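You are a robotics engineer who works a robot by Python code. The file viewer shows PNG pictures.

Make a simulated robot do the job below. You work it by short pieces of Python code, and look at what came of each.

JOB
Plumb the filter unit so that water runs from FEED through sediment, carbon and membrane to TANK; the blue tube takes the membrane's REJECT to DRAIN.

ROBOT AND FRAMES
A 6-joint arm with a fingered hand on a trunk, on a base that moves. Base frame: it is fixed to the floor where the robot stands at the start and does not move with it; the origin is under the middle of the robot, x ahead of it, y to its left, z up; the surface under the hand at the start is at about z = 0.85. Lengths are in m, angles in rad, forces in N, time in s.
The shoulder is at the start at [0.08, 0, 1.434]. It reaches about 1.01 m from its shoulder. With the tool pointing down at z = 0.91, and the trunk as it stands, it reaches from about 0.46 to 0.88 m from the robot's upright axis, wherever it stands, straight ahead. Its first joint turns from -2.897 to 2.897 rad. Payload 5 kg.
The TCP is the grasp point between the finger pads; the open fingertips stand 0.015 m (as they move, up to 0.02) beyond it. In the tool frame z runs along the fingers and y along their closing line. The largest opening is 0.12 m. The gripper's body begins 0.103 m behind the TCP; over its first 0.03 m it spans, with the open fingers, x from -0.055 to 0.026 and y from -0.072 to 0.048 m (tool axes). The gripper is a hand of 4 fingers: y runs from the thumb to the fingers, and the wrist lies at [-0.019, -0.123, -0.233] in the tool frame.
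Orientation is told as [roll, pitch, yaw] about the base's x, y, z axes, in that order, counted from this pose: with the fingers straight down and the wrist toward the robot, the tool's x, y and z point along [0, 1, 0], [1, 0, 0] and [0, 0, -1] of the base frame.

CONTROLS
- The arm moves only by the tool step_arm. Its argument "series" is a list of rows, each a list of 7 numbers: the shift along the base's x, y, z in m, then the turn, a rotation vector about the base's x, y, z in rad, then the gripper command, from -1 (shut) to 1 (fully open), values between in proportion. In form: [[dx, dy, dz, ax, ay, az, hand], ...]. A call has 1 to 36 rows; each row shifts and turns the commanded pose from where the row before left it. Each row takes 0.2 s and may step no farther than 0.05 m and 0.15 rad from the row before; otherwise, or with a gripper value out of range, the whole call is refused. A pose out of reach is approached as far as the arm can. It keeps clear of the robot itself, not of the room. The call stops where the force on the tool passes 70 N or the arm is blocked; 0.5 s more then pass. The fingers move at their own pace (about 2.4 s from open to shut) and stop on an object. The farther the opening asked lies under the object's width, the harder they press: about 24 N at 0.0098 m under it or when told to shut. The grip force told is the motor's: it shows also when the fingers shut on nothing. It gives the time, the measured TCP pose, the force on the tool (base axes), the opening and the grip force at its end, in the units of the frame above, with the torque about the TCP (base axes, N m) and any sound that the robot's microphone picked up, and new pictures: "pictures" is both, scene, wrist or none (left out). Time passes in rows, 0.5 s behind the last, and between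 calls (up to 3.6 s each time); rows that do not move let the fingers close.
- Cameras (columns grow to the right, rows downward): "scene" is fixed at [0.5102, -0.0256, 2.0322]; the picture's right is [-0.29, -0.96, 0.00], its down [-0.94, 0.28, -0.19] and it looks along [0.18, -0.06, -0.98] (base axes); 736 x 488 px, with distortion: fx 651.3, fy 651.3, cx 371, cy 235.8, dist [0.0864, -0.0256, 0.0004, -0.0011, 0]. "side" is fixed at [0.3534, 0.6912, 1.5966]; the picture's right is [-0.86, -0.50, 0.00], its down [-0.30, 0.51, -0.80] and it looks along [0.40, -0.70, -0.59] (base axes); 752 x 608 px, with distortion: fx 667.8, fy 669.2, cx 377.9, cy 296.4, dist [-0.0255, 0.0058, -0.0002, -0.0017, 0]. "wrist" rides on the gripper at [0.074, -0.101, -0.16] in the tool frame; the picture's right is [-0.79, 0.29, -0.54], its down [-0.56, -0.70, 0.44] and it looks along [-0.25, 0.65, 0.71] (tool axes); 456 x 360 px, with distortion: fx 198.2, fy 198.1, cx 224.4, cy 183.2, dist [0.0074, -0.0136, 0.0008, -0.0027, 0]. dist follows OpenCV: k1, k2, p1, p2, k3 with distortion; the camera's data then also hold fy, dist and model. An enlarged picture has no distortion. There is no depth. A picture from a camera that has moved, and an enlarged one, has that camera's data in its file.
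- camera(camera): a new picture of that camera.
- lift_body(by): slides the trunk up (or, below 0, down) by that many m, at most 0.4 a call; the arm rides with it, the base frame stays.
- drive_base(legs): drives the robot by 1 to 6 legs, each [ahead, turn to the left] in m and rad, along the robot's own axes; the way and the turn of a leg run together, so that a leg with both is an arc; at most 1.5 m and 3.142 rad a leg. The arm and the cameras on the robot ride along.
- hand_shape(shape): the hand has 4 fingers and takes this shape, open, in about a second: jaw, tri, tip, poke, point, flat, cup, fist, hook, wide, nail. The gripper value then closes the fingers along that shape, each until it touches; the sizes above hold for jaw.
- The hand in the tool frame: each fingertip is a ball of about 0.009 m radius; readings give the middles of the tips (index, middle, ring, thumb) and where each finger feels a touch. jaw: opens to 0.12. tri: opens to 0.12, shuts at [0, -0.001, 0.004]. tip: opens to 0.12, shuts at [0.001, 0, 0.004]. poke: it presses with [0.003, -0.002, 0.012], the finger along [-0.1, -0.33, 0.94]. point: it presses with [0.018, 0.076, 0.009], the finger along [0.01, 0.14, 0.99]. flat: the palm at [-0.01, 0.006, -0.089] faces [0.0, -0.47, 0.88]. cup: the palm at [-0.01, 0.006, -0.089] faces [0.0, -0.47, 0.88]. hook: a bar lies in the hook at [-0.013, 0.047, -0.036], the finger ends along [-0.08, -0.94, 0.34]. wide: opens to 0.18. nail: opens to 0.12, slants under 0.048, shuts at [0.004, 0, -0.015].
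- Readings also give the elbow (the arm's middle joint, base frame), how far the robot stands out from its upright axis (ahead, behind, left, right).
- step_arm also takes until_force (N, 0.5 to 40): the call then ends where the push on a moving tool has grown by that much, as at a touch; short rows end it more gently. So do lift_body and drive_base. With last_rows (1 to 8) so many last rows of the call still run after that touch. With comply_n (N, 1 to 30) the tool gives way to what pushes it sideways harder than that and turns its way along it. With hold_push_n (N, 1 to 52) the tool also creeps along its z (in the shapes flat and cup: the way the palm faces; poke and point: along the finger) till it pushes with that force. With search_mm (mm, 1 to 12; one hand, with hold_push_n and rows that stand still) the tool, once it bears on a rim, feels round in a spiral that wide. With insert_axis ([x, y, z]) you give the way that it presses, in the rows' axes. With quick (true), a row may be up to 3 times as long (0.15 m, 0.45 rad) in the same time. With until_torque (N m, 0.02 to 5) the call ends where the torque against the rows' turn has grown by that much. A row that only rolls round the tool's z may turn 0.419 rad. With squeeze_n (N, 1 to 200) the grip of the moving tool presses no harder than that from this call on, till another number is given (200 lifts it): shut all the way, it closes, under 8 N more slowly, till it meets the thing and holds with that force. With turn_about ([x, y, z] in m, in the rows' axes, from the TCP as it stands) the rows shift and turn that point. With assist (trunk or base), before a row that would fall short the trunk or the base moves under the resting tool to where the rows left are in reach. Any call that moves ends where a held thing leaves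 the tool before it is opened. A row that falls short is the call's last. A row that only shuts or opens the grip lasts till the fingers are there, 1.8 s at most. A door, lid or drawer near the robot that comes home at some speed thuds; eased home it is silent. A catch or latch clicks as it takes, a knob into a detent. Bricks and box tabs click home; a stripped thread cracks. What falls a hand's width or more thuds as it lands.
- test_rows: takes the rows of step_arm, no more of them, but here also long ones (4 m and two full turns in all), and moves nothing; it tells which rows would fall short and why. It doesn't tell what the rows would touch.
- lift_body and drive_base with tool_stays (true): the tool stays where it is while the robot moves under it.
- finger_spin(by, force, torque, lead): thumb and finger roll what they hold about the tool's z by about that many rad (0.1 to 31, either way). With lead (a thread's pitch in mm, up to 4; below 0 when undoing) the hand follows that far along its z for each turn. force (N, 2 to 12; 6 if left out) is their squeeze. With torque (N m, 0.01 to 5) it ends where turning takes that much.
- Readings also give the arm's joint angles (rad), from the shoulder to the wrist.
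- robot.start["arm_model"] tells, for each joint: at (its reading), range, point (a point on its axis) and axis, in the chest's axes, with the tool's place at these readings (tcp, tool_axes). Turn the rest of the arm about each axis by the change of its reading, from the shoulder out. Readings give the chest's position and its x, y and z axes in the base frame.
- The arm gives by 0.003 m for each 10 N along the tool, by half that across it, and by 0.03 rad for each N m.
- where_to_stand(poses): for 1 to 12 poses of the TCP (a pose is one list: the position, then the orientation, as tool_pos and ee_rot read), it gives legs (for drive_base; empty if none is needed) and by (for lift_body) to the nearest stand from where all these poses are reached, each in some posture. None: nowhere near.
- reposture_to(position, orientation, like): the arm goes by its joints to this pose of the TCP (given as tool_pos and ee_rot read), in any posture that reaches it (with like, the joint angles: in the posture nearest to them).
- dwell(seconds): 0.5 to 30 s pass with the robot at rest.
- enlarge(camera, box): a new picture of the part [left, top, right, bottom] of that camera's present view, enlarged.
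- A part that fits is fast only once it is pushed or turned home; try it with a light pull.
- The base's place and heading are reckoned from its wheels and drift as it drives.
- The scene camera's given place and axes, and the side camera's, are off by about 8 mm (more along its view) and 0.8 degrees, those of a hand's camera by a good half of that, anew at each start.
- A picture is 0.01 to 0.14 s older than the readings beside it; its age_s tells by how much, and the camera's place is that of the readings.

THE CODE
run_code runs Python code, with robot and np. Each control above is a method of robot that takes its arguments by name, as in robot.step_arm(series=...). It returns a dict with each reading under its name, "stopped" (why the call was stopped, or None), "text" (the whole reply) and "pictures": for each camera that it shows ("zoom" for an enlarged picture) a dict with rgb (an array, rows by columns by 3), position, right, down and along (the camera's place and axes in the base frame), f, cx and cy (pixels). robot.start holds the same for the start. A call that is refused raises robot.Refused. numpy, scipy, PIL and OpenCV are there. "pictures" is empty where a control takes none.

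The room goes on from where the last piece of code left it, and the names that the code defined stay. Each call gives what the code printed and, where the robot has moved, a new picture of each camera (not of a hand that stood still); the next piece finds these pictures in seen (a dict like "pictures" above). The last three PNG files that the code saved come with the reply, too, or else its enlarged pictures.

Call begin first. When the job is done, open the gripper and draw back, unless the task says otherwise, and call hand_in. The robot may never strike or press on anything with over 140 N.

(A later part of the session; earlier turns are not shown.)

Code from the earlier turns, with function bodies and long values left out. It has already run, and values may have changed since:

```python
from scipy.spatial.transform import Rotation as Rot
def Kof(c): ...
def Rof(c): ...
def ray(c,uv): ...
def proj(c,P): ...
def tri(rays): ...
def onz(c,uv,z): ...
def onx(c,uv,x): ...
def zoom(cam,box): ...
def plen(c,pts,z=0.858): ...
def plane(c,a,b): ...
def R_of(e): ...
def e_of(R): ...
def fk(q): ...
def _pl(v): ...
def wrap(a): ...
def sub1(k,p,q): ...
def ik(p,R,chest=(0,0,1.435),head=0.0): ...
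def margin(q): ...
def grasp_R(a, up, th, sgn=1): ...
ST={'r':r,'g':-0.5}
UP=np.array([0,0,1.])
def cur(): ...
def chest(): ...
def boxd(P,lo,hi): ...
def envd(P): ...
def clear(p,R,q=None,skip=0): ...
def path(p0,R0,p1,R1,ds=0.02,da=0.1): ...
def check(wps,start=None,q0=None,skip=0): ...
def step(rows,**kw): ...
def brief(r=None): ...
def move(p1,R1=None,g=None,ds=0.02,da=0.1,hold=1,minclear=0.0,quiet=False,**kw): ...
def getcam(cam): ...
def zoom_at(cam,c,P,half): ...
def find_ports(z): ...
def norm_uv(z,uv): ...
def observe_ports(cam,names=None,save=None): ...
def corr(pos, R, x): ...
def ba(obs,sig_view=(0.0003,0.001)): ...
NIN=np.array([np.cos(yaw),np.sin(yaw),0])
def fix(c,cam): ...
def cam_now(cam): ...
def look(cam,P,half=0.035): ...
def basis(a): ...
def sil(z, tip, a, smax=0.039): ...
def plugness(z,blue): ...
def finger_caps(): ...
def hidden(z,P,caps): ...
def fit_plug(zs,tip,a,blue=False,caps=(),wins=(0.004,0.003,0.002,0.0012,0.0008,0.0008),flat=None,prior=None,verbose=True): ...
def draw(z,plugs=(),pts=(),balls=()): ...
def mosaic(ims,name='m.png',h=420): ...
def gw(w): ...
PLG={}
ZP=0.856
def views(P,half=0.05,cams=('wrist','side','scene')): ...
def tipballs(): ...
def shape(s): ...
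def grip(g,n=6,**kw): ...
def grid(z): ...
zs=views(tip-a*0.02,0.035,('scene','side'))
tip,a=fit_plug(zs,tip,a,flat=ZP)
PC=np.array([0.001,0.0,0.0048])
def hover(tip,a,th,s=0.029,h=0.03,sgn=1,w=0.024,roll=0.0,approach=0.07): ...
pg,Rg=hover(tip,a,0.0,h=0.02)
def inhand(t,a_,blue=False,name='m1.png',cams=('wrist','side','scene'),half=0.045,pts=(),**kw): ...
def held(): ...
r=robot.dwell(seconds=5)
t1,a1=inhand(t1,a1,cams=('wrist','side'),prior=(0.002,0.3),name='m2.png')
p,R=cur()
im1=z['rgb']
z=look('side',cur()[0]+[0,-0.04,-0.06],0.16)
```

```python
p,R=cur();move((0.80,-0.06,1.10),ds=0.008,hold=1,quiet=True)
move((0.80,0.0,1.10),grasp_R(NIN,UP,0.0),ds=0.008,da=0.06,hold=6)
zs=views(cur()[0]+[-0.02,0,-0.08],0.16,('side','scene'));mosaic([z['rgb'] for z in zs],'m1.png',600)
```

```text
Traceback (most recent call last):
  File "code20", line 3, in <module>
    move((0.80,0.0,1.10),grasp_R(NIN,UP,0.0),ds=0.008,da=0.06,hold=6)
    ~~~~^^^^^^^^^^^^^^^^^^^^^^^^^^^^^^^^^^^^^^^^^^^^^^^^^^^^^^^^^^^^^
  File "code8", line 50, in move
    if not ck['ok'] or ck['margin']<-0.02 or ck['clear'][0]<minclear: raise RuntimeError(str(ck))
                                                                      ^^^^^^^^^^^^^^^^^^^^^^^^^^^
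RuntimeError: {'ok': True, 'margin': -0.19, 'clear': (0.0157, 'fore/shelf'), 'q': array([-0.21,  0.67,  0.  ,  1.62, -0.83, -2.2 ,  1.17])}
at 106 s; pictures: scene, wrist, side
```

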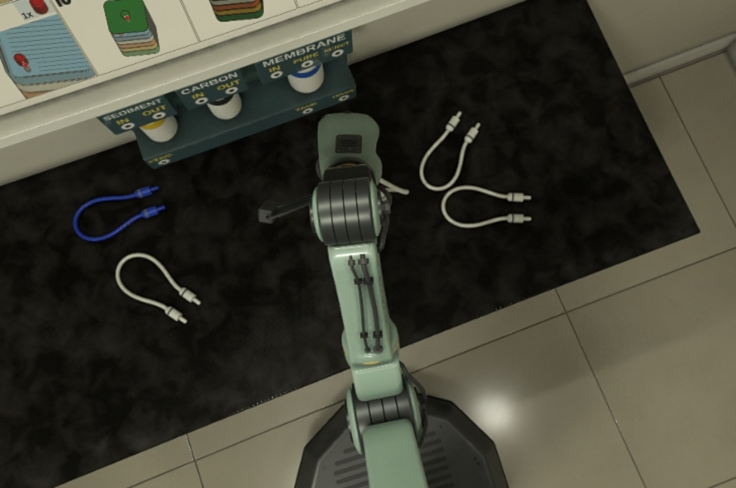

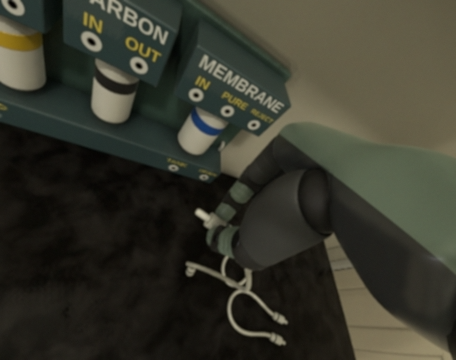

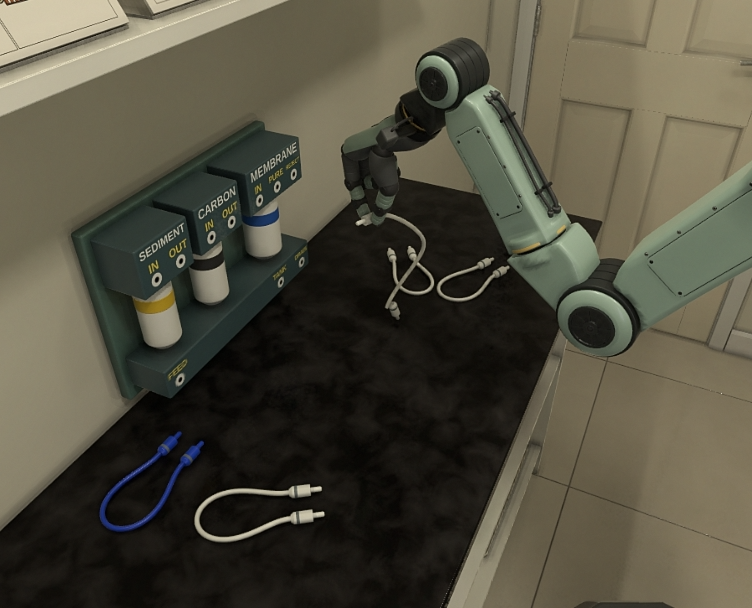

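```python
r=robot.dwell(seconds=2);ST['r']=r;brief()
zs=[look('side',cur()[0]+[0,-0.03,-0.1],0.16),look('wrist',cur()[0]+[0,-0.03,-0.13],0.13)];mosaic([z['rgb'] for z in zs],'m1.png',600)
print([z['rgb'].shape for z in zs])
```

```text
t 109.5 pos [0.8016, -0.0598, 1.0993] rot [0.004, -0.002, -0.296] F [-0.04, -0.14, -0.18] T [-0.03, 0.02, 0.0] w 0.0107 gf 10.1 stop None {'touch': [[0.003, 0.0068, 0.0067], None, None, [0.0016, -0.0059, 0.0051]]}
[(605, 752, 3), (360, 456, 3)]
at 110 s; pictures: scene, wrist, side, m1.png
```

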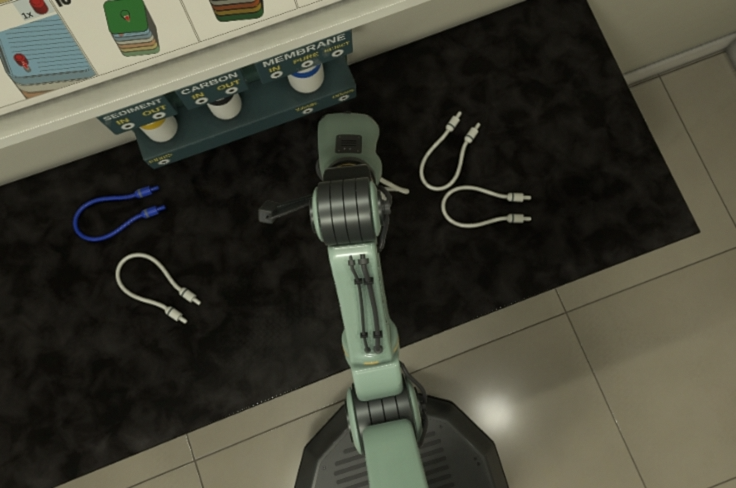

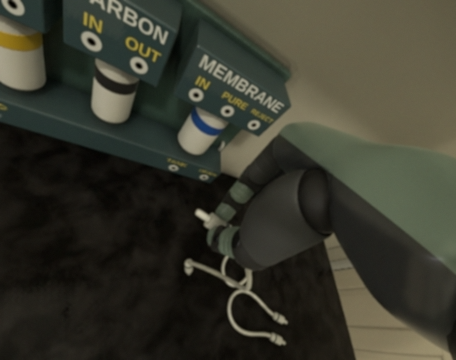

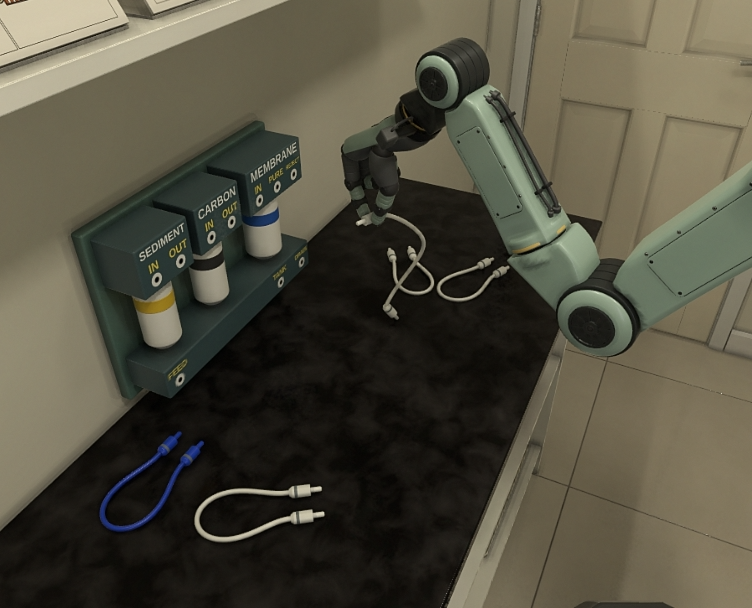

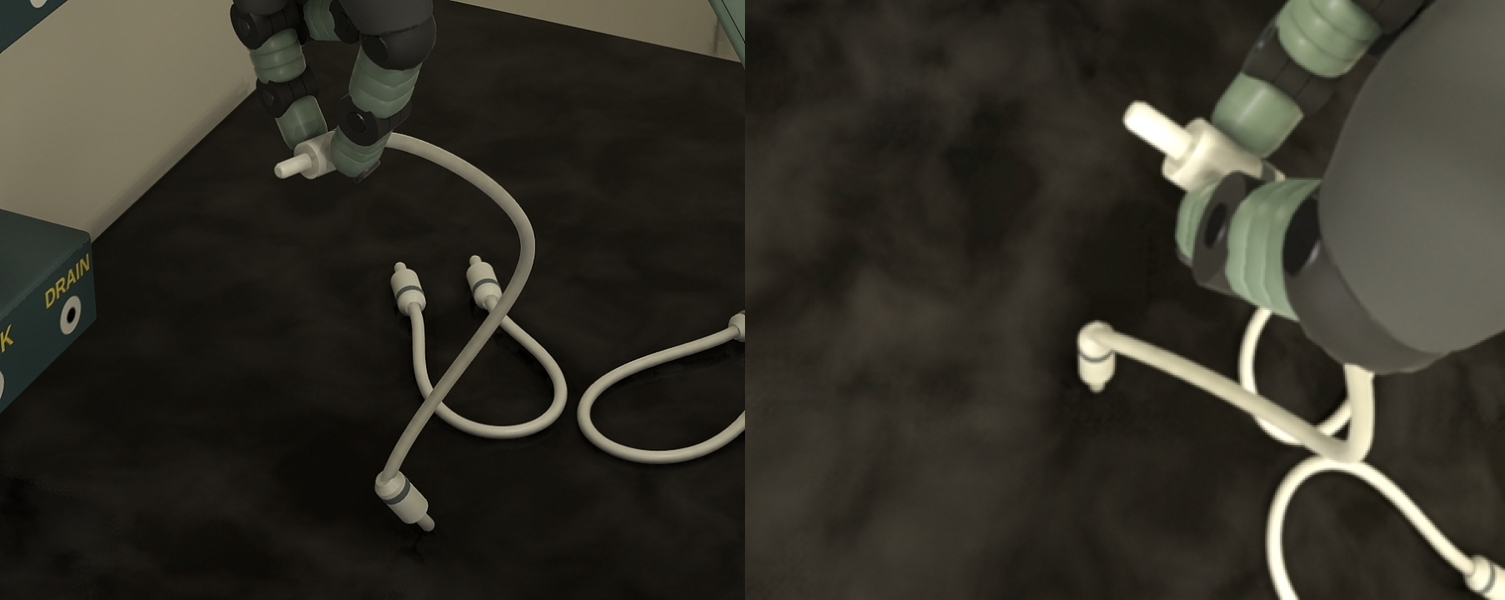

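```python
k=605/600
print('back',tri([ray(zs[0],(388*k,482*k)),ray(zs[1],(211.5,201))]))
print('tip',tri([ray(zs[0],(431*k,527*k)),ray(zs[1],(211.5,232))]))
ims=[]
for i in range(4):
    ims.append(look('side',(0.80,-0.06,0.89),0.06)['rgb']);r=robot.dwell(seconds=0.5);ST['r']=r
mosaic(ims,'m1.png',350)
```

```text
back (array([ 0.8087, -0.117 ,  0.8814]), [np.float64(0.000318915919042998), np.float64(0.0003189159190430694)])
tip (array([ 0.7939, -0.1336,  0.8493]), [np.float64(0.0006429361093767626), np.float64(0.0006429361093768447)])
at 112 s; pictures: scene, wrist, side, m1.png
```

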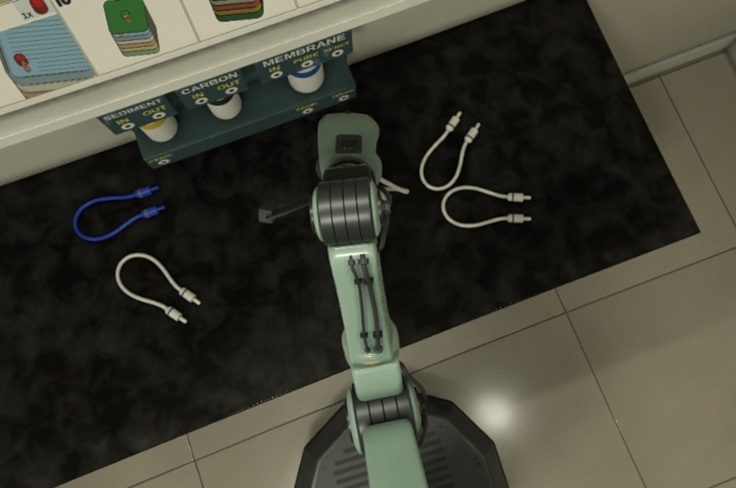

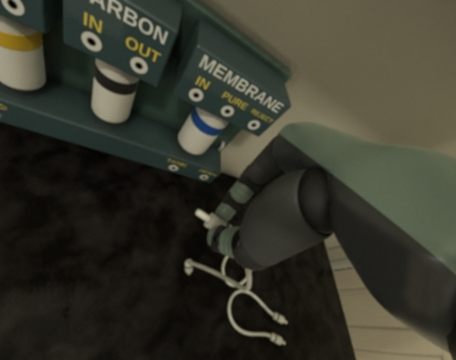

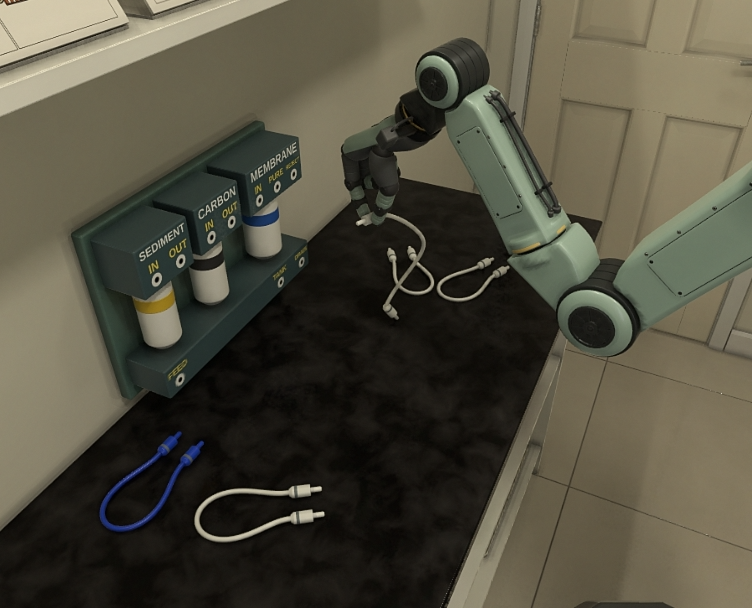

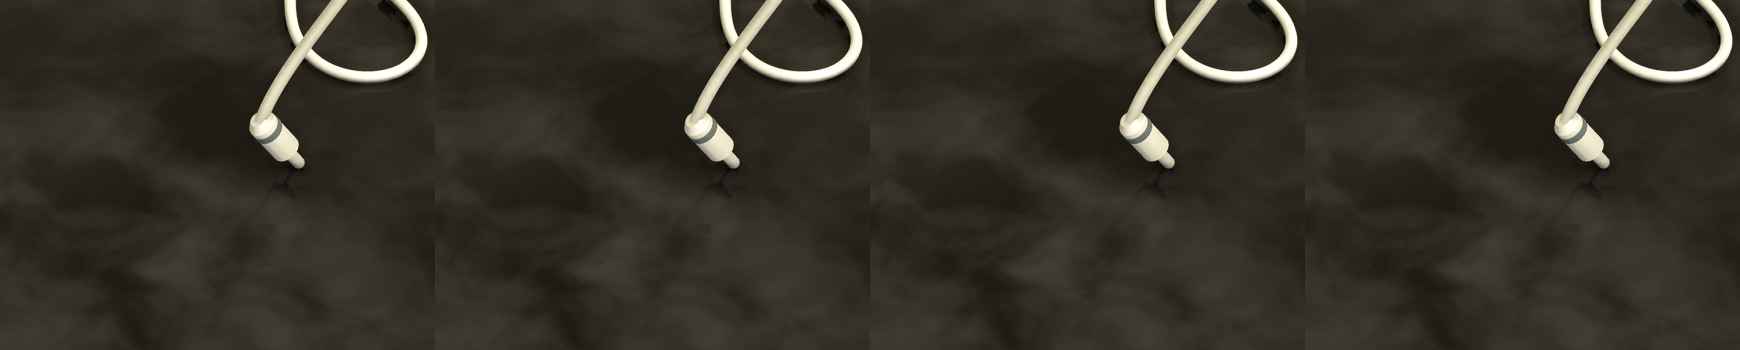

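```python
p,R=cur();ah=R[:,0].copy();ah[2]=0;ah/=np.linalg.norm(ah);lf=np.cross(UP,ah)
goal=np.array([0.70,0.07,0.0])
top=goal+ah*0.07-lf*0.04;top[2]=1.125
print(check([((p[0],p[1],1.125),R),(top,R)]))
move((p[0],p[1],1.125),ds=0.008,quiet=True);move(top,ds=0.008,hold=10)
ims=[look('side',cur()[0]+[0,-0.03,-0.12],0.2)['rgb']]
mid=goal+ah*0.02-lf*0.04;mid[2]=1.04
move(top-UP*0.02,ds=0.006,quiet=True);move(mid,ds=0.006,hold=2);ims.append(look('side',cur()[0]+[0,-0.03,-0.10],0.2)['rgb'])
move((goal[0],goal[1],0.90),ds=0.008,hold=2);ims.append(look('side',cur()[0]+[0,-0.03,0],0.2)['rgb'])
mosaic(ims,'m1.png',500)
```

```text
{'ok': True, 'margin': 0.01, 'clear': (0.0874, 'fore/shelf'), 'q': array([-0.32,  0.48,  0.  ,  2.09, -0.39, -1.99,  0.35])}
err mm [0.1 1.5 0.5] deg [0. 0. 0.] | t 119.9 pos [0.7588, 0.1268, 1.1255] rot [0.004, -0.002, -0.296] F [-0.38, -0.18, -0.06] T [0.0, 0.01, -0.01] w 0.0107 gf 9.8 stop None {'touch': [[0.0023, 0.0076, 0.0074], None, None, [0.001, -0.0057, 0.0052]]}
err mm [ 0.   0.  -0.1] deg [0. 0. 0.] | t 125.3 pos [0.7441, 0.0775, 1.0399] rot [0.004, -0.002, -0.296] F [-0.23, 0.32, -0.77] T [-0.01, 0.02, 0.01] w 0.0112 gf 10.1 stop None {'touch': [[0.0035, 0.0076, 0.0069], None, None, [0.0009, -0.006, 0.0047]]}
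err mm [ 0.6 -0.6 -2.1] deg [0. 0. 0.] | t 130.0 pos [0.7006, 0.0694, 0.8979] rot [0.004, -0.002, -0.296] F [-0.03, 0.07, -0.18] T [0.0, 0.0, 0.0] w 0.0112 gf 9.7 stop None {'touch': [[0.0027, 0.0068, 0.0068], None, None, [0.0011, -0.0051, 0.005]]}
at 130 s; pictures: scene, wrist, side, m1.png
```

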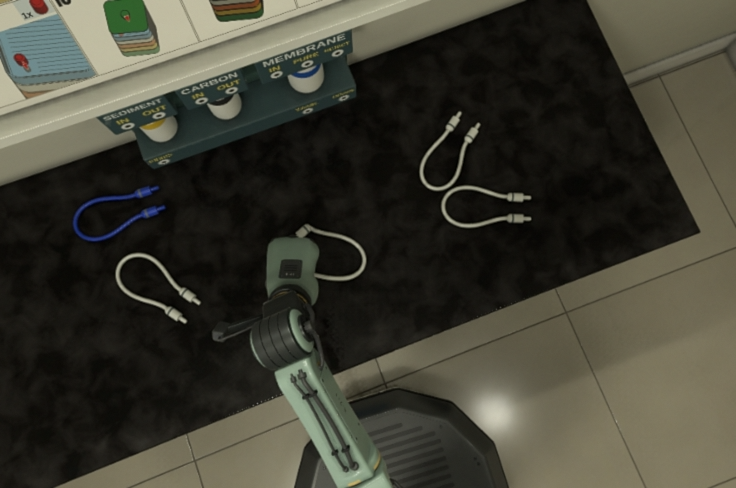

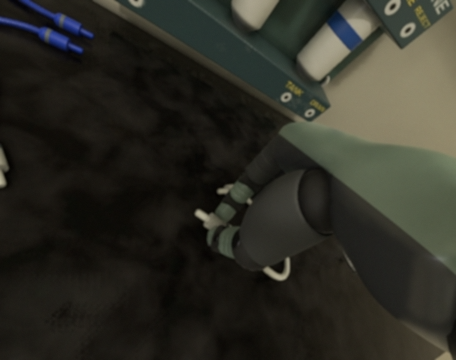

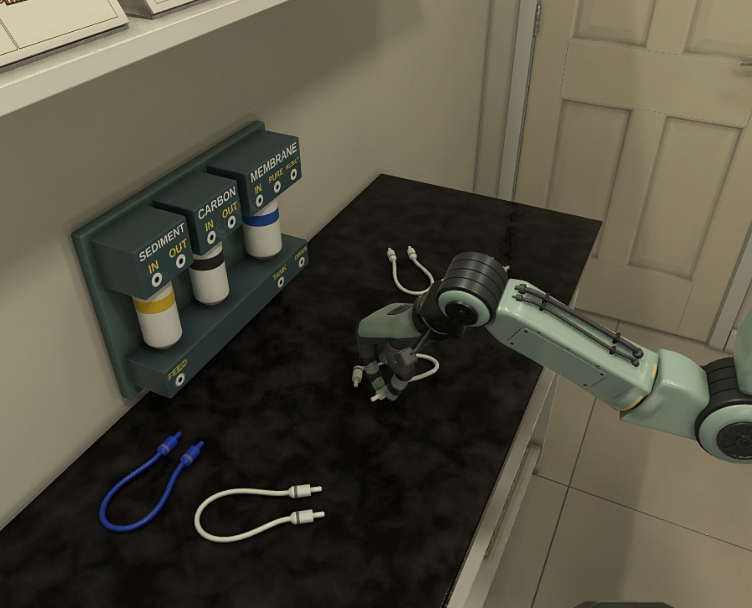

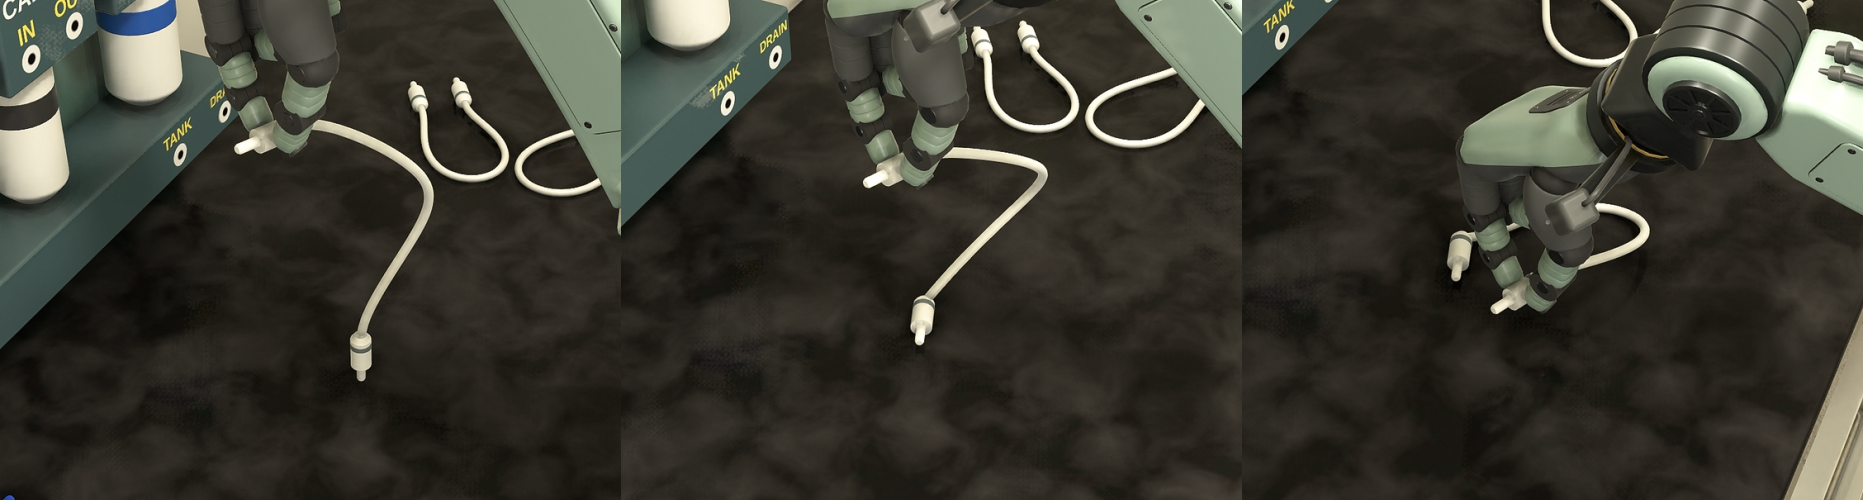

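```python
p,R=cur();move((p[0],p[1],0.873),ds=0.006,quiet=True)
r=step([[0,0,-0.0015,0,0,0,-1]]*9,until_force=2);brief()
grip(gw(0.026),n=4);p,R=cur();tip=p+R@(PC+[0.029,0,0]);tip[2]=ZP;a=R[:,0]*[1,1,0]
move(p+UP*0.05,ds=0.01,quiet=True)
pg,Rg=hover(tip,a,np.radians(45),h=0.03,approach=0.05,roll=0.0)
zs=views(tip-a*0.02,0.05,('scene','side','wrist'));tip,a=fit_plug(zs,tip,a,flat=ZP,caps=finger_caps());print(tip,a)
mosaic([draw(z,[(tip,a)],balls=tipballs()) for z in zs],'m1.png')
```

```text
t 133.3 pos [0.6997, 0.07, 0.8657] rot [0.004, -0.002, -0.296] F [0.3, 0.3, 0.5] T [0.0, -0.01, -0.02] w 0.0113 gf 9.6 stop stopped in row 8: the force on the tool changed by as much as was asked; the commanded pose now lies on the row's line, as far along as the tool got {'touch': [[0.0015, 0.0069, 0.0076], None, None, [0.0014, -0.0057, 0.0044]], 'stopped in row 8': "the force on the tool changed by as much as was asked; the commanded pose now lies on the row's line, as far along as the tool got"}
fit n [71, 67, 30] med mm 0.07 inl 0.82
[0.7085 0.099  0.8557] [0.2752 0.9614 0.0001]
at 140 s; pictures: scene, wrist, side, m1.png
```

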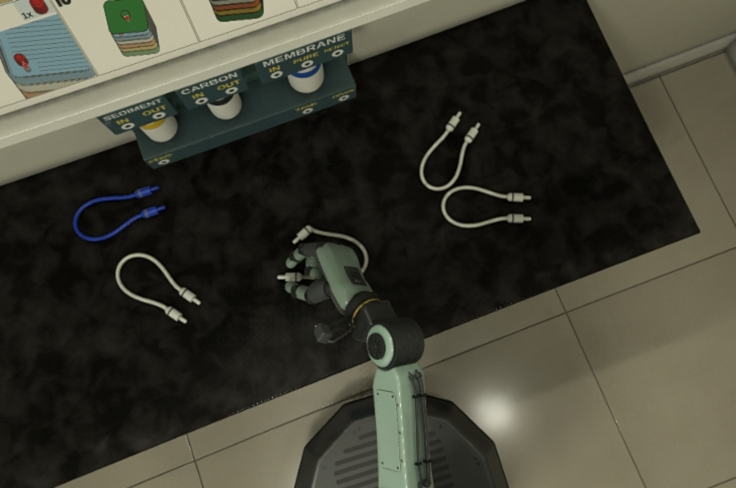

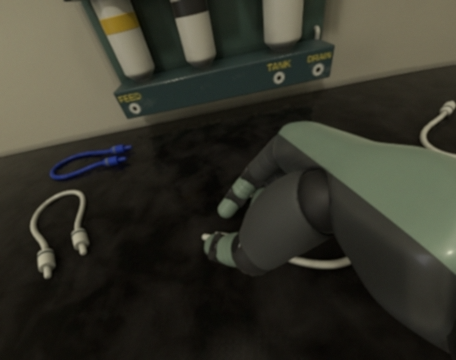

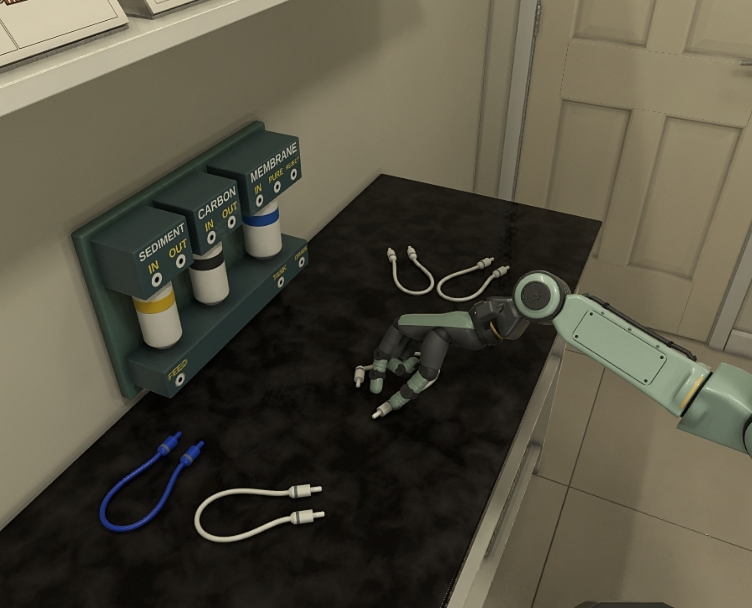

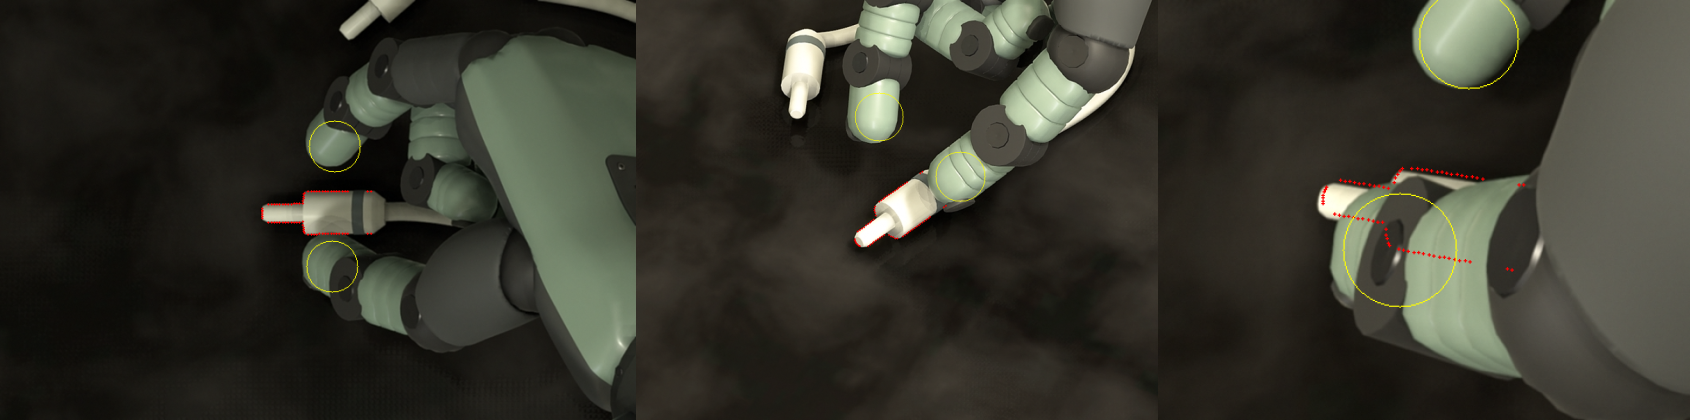

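```python
def touchw():
    p,R=cur();return [None if t is None else (p+R@np.array(t)).round(4).tolist() for t in ST['r'].get('touch',[])]
pg,Rg=hover(tip,a,np.radians(45),h=0.011,approach=None,roll=0.08,w=0.022,s=0.030)
r=step([[0,0,-0.0015,0,0,0,ST['g']]]*9,until_force=2.5);brief();p,R=cur();print('pinch',p+R@PC,r['fingertips'],touchw())
try:
    r=step([[0,0,0,0,0,0,ST['g']]]*5,hold_push_n=4,insert_axis=[0,0,-1]);brief();p,R=cur();print('pinch',p+R@PC,r['fingertips'],touchw())
except robot.Refused as e: print('refused',e)
zs=views(tip-a*0.02,0.05,('scene','side','wrist'))
mosaic([draw(z,[(tip,a)],balls=tipballs()) for z in zs],'m1.png')
```

```text
t 142.3 pos [0.6997, 0.0649, 0.8657] rot [0.784, 0.075, -0.276] F [-0.1, -0.4, 0.6] T [0.02, -0.02, 0.02] w 0.0193 gf 0.0 stop stopped in row 5: the force on the tool changed by as much as was asked; the commanded pose now lies on the row's line, as far along as the tool got {'touch': [[-0.0053, 0.0196, 0.0146], None, None, None], 'stopped in row 5': "the force on the tool changed by as much as was asked; the commanded pose now lies on the row's line, as far along as the tool got"}
pinch [0.7006 0.0689 0.863 ] [[0.0013, 0.0189, 0.0043], [-0.0112, -0.0042, -0.0558], [-0.0332, -0.0081, -0.0649], [0.0004, -0.0215, 0.0043]] [[0.7193, 0.0662, 0.8502], None, None, None]
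t 143.4 pos [0.6997, 0.0651, 0.8652] rot [0.785, 0.071, -0.277] F [0.43, 0.43, 3.24] T [0.01, -0.1, 0.0] w 0.0206 gf 0.0 stop None {'touch': [[-0.0049, 0.0195, 0.014], None, None, None]}
pinch [0.7006 0.0691 0.8625] [[0.0013, 0.0189, 0.0043], [-0.0112, -0.0042, -0.0558], [-0.0332, -0.0081, -0.0649], [0.0004, -0.0215, 0.0043]] [[0.7193, 0.0662, 0.8505], None, None, None]
at 143 s; pictures: scene, wrist, side, m1.png
```

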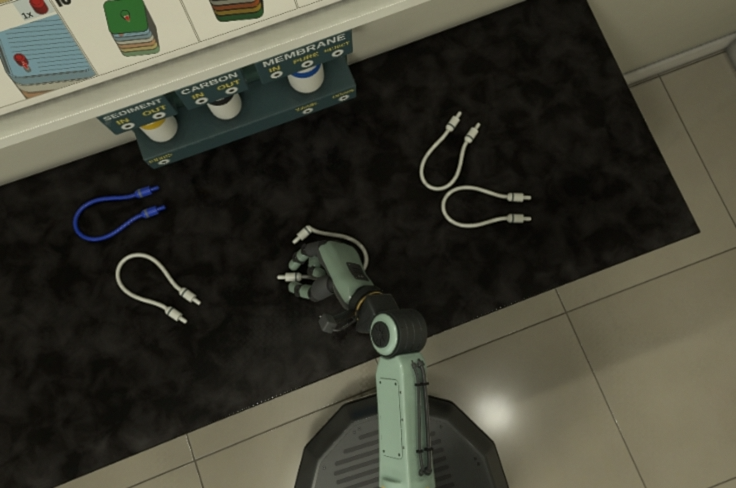

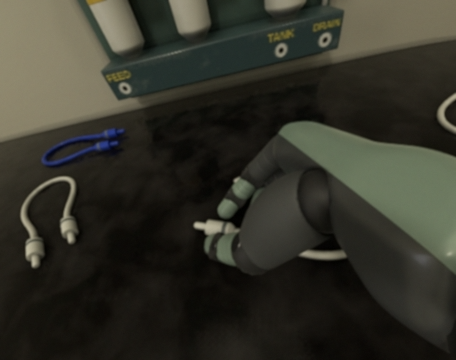

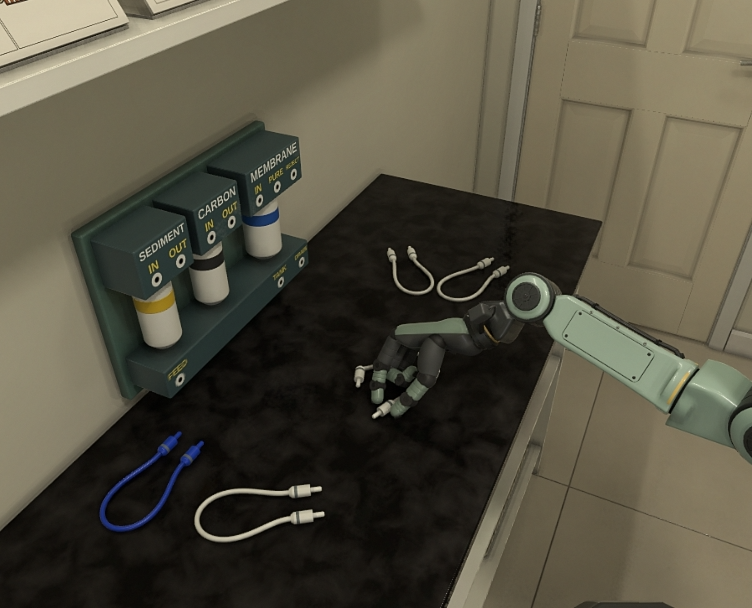

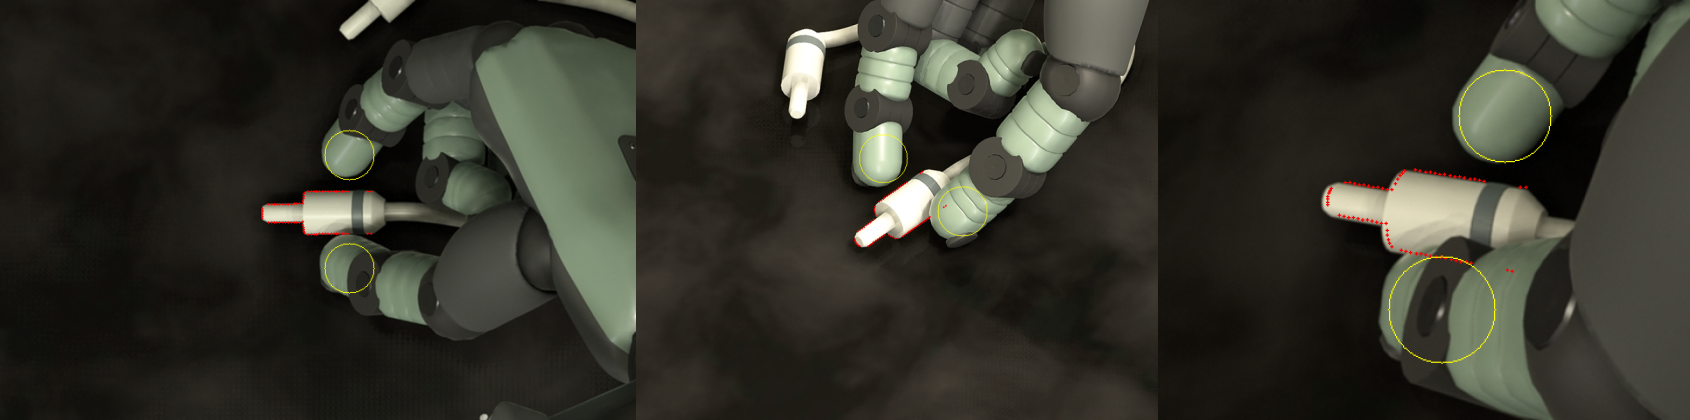

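```python
r=step([[0,0,0,0,0,0,ST['g']]]*5,hold_push_n=8,insert_axis=[0,0,-1]);brief();p,R=cur();print('pinch',p+R@PC,r['fingertips'],touchw())
r=step([[0,0,0,0,0,0,-1]]*6,hold_push_n=8,insert_axis=[0,0,-1],squeeze_n=8);brief();p,R=cur();print('pinch',p+R@PC,r['fingertips'],touchw())
r=step([[0,0,0.0015,0,0,0,-1]]*6+[[0,0,0,0,0,0,-1]]*4);brief();p,R=cur();print('pinch',p+R@PC,r['fingertips'],touchw())
t1,a1=inhand(tip+UP*0.006,a)
```

```text
t 144.9 pos [0.7002, 0.0646, 0.8652] rot [0.788, 0.065, -0.277] F [0.67, 0.84, 7.47] T [0.05, -0.18, 0.05] w 0.0182 gf 0.1 stop None {'touch': [[-0.0038, 0.019, 0.0143], None, None, None]}
pinch [0.7012 0.0686 0.8625] [[0.0011, 0.0188, 0.0051], [-0.0112, -0.0042, -0.0558], [-0.0332, -0.0081, -0.0649], [0.0004, -0.0215, 0.0043]] [[0.7197, 0.0668, 0.8512], None, None, None]
t 147.0 pos [0.6997, 0.0638, 0.8653] rot [0.786, 0.069, -0.278] F [1.11, -1.01, 7.1] T [0.02, -0.06, -0.02] w 0.0079 gf 7.8 stop None {'touch': [[-0.0007, 0.0105, 0.0092], None, None, [-0.0006, -0.0065, 0.0048]]}
pinch [0.7006 0.0678 0.8626] [[0.003, 0.013, 0.0052], [-0.0106, -0.0028, -0.0689], [-0.0332, -0.0054, -0.0773], [0.0005, -0.014, 0.0042]] [[0.711, 0.0668, 0.8576], None, None, [0.694, 0.0685, 0.8619]]
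t 149.1 pos [0.6987, 0.064, 0.8703] rot [0.786, 0.077, -0.279] F [0.27, -0.18, 0.41] T [-0.01, 0.03, 0.02] w 0.0046 gf 4.0 stop None {'touch': [[-0.0008, 0.0058, 0.0075], None, None, [-0.0027, -0.004, 0.0077]]}
pinch [0.6996 0.068  0.8676] [[0.0031, 0.01, 0.005], [-0.0116, -0.0048, -0.0651], [-0.0333, -0.0057, -0.0734], [0.0005, -0.0109, 0.0041]] [[0.7051, 0.0671, 0.864], None, None, [0.6953, 0.0687, 0.8633]]
fit n [44, 60, 52] med mm 0.1 inl 0.94
tip [0.7081 0.0992 0.8558] axis [0.2166 0.9763 0.0039] | tool: s mm 32.2 off mm [-8.3  2.4  8.5] tilt 45.1 side -3.5
at 149 s; pictures: scene, wrist, side, m1.png
```

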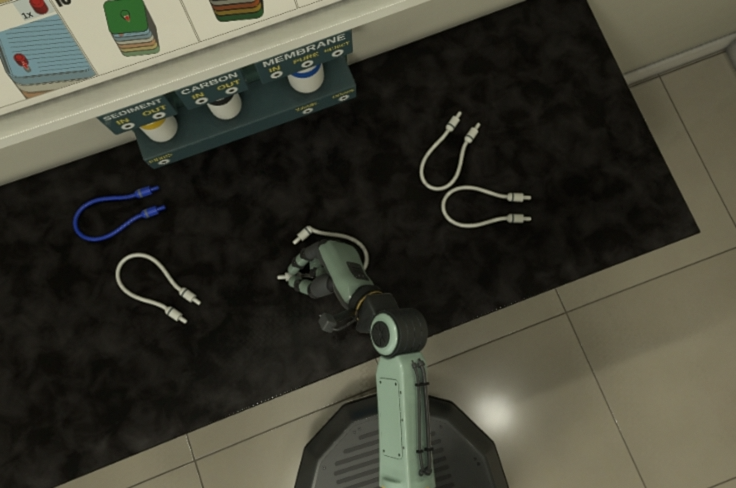

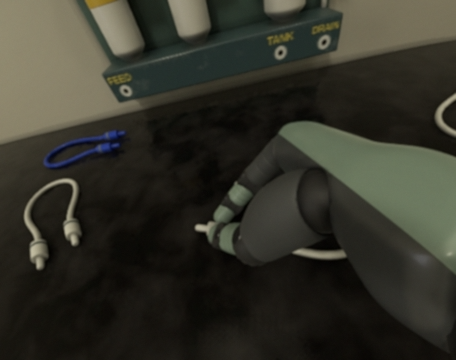

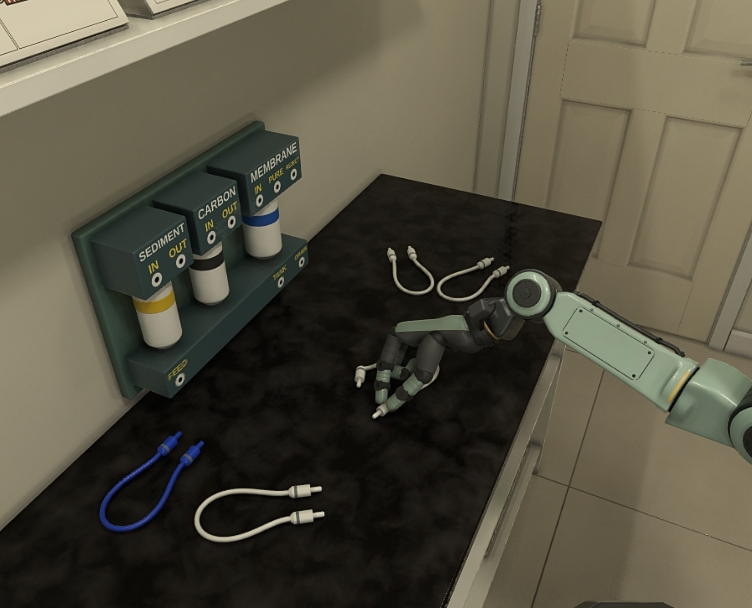

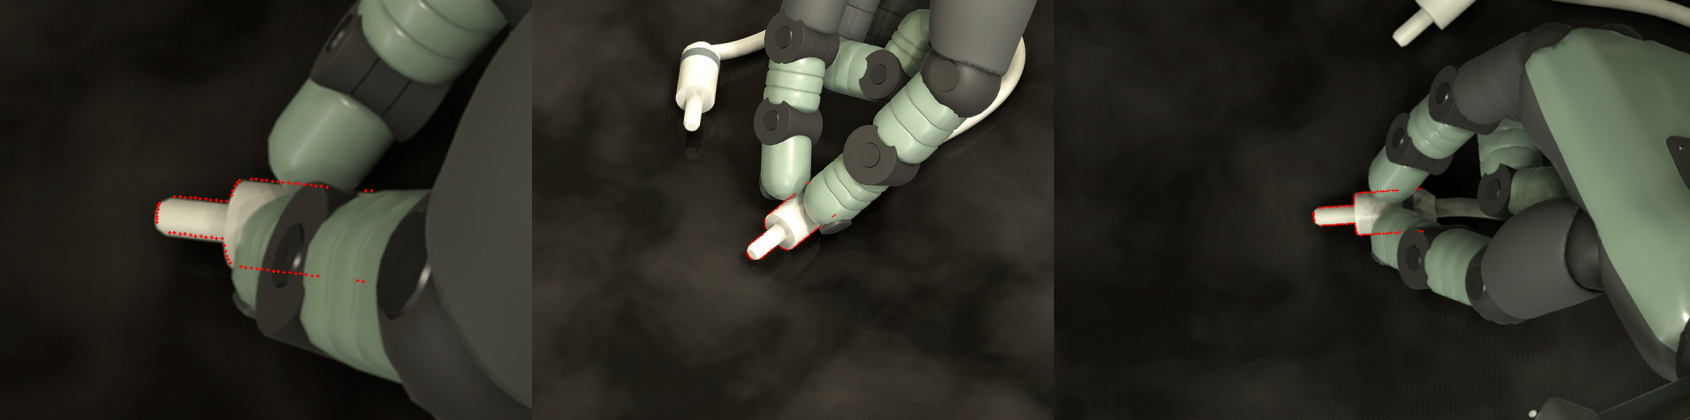

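```python
grip(gw(0.03),n=4);p,R=cur();move(p+UP*0.07,ds=0.015,quiet=True)
aB=np.array([-0.2,-1,0.]);aB/=np.linalg.norm(aB)
G=np.array([0.80,-0.13,ZP])
def probe(th,sgn,a_,roll=0.0,w=0.016):
    up=Rot.from_rotvec(a_*roll).apply(UP);Rg=grasp_R(a_,up,np.radians(th),sgn);pg=G-Rg@PC
    move(pg+UP*0.03,Rg,g=gw(w),quiet=True);move(pg+UP*0.010,Rg,quiet=True,hold=2)
    r=step([[0,0,-0.001,0,0,0,ST['g']]]*12,until_force=2.5);p,R=cur();ft=np.array(r['fingertips'])
    print(th,roll,'touch',r.get('touch'),touchw(),'pinch z',(p+R@PC)[2].round(4),'tips z',(p+R@ft[0])[2].round(4),(p+R@ft[3])[2].round(4),ft[0],ft[3],r['stopped'] and 'st')
move((0.78,-0.10,0.96),grasp_R(aB,UP,0,-1),quiet=True)
for th,roll in((0,0),(25,0),(50,0.0),(50,0.1),(50,-0.1)): probe(th,-1,aB,roll)
zs=views(G+[0,0.06,0.03],0.15,('side','scene'));mosaic([z['rgb'] for z in zs],'m1.png',500)
```

```text
0 0 touch [[0.0054, 0.0182, 0.016], None, None, None] [[0.8211, -0.1291, 0.8494], None, None, None] pinch z 0.8605 tips z 0.8601 0.8613 [0.0017 0.0156 0.0052] [ 0.001  -0.0183  0.0039] st
25 0 touch [[0.005, 0.0177, 0.0162], None, None, None] [[0.8172, -0.1342, 0.85], None, None, None] pinch z 0.862 tips z 0.8613 0.8629 [0.0017 0.0156 0.0052] [ 0.001  -0.0183  0.0039] st
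50 0.0 touch [[0.0042, 0.0196, 0.0159], None, None, None] [[0.8181, -0.14, 0.8512], None, None, None] pinch z 0.8608 tips z 0.86 0.8615 [0.0017 0.0156 0.0052] [ 0.001  -0.0183  0.0039] st
50 0.1 touch [None, None, None, [0.0029, -0.0205, 0.0159]] [None, None, None, [0.7813, -0.1351, 0.8504]] pinch z 0.8611 tips z 0.8619 0.8621 [0.0017 0.0156 0.0052] [-0.0009 -0.0176  0.0026] st
50 -0.1 touch [[0.0051, 0.0193, 0.0161], None, None, None] [[0.8163, -0.1397, 0.8509], None, None, None] pinch z 0.8632 tips z 0.8606 0.8674 [0.0018 0.0175 0.0052] [ 0.     -0.0173  0.002 ] st
at 176 s; pictures: scene, wrist, side, m1.png
```

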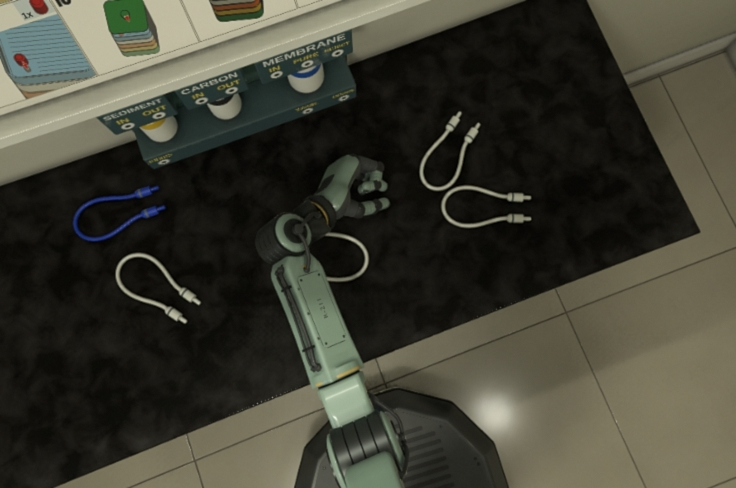

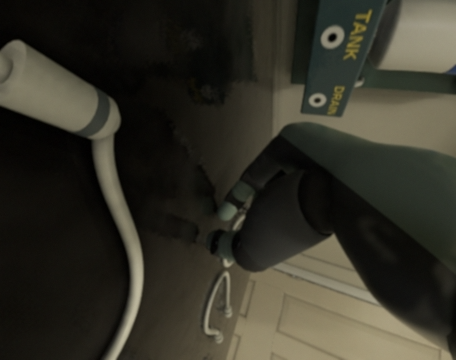

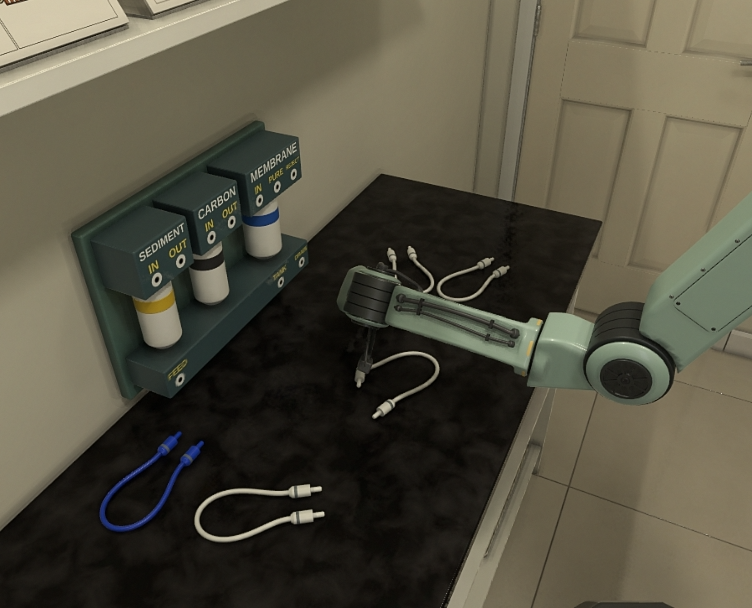

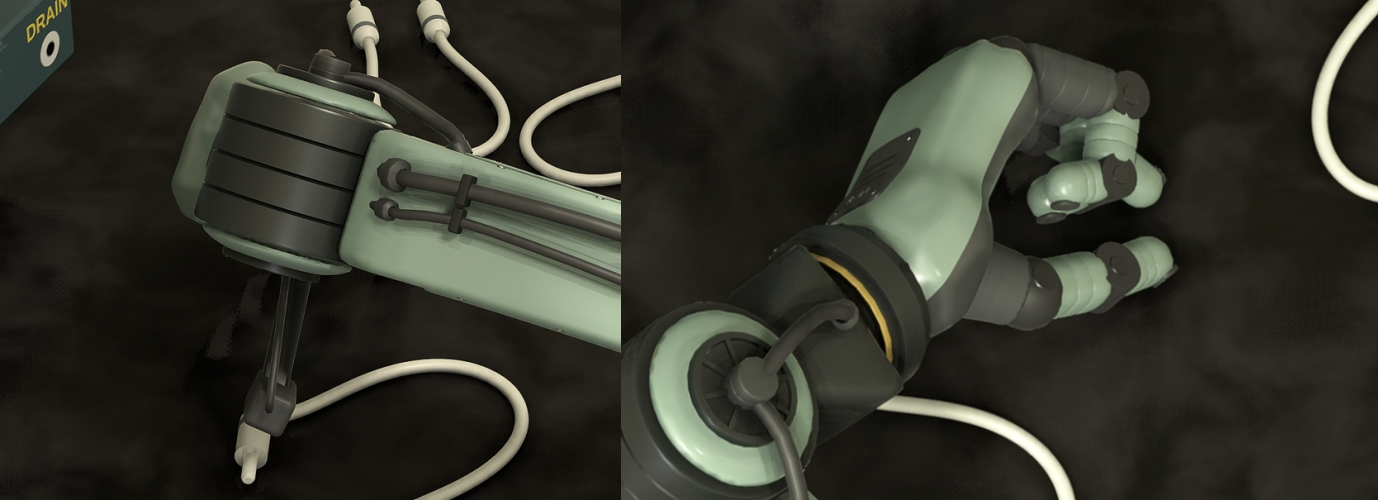

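```python
p,R=cur();move(p+UP*0.08,ds=0.015,quiet=True)
THB=np.radians(50)
def locate(tip,a,blue=False,cams=('scene','side'),name='m1.png',flat=True):
    zs=views(tip-a*0.02,0.04,cams);t,aa=fit_plug(zs,tip,a,blue=blue,flat=ZP if flat else None,caps=finger_caps());print('plug',t,aa,'dir',round(np.degrees(np.arctan2(aa[1],aa[0])),1))
    mosaic([draw(z,[(t,aa)]) for z in zs],name);return t,aa
tip,a=locate(*PLG['C1'],cams=('scene',))
def down_and_shut(sq=10,push=4):
    r=step([[0,0,-0.0012,0,0,0,ST['g']]]*12,until_force=2.5);p,R=cur();print('down: pinch',p+R@PC,touchw(),bool(r['stopped']))
    r=step([[0,0,0,0,0,0,ST['g']]]*3,hold_push_n=push,insert_axis=[0,0,-1])
    r=step([[0,0,0,0,0,0,-1]]*6,hold_push_n=push,insert_axis=[0,0,-1],squeeze_n=sq);brief();p,R=cur();print('pinch',p+R@PC,touchw())
def lift_test(h=0.012):
    n=int(h/0.002);r=step([[0,0,0.002,0,0,0,-1]]*n+[[0,0,0,0,0,0,-1]]*4);brief();p,R=cur();print('pinch',p+R@PC,touchw())
pg,Rg=hover(tip,a,THB,s=0.032,h=0.010,sgn=-1,w=0.024,roll=0.04);print(np.array(cur()[0])-pg)
down_and_shut();lift_test()
t1,a1=inhand(tip+UP*0.010,a,name='m2.png')
```

```text
fit n [75] med mm 0.07 inl 1.0
plug [ 0.7189 -0.3924  0.856 ] [-0.3272 -0.945   0.    ] dir -109.1
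[0.0002 0.0001 0.0073]
down: pinch [ 0.7301 -0.361   0.8588] [None, None, None, [0.7046, -0.3587, 0.849]] True
t 187.0 pos [0.7312, -0.3585, 0.8642] rot [-0.878, -0.048, -0.328] F [0.97, -0.21, 3.66] T [-0.06, -0.04, 0.01] w 0.0082 gf 9.6 stop None {'touch': [[0.0029, 0.0091, 0.0077], None, None, [0.0011, -0.0078, 0.0051]]}
pinch [ 0.7304 -0.3615  0.8604] [[0.7388, -0.3654, 0.8575], None, None, [0.723, -0.3591, 0.8597]]
t 189.2 pos [0.7309, -0.3585, 0.8734] rot [-0.878, -0.048, -0.328] F [-0.04, -0.32, 0.33] T [0.02, 0.02, 0.0] w 0.0096 gf 4.5 stop None {'touch': [[0.0019, 0.0055, 0.0043], None, None, [0.0011, -0.0078, 0.0057]]}
pinch [ 0.7301 -0.3615  0.8696] [[0.7356, -0.3623, 0.8695], None, None, [0.7225, -0.3595, 0.8685]]
fit n [9, 1, 57] med mm 0.1 inl 0.95
tip [ 0.7184 -0.3916  0.8667] axis [-0.3294 -0.9439  0.0226] | tool: s mm 32.2 off mm [ 2.7 -1.3  2.3] tilt 131.0 side -0.4
at 189 s; pictures: scene, wrist, side, m1.png, m2.png
```

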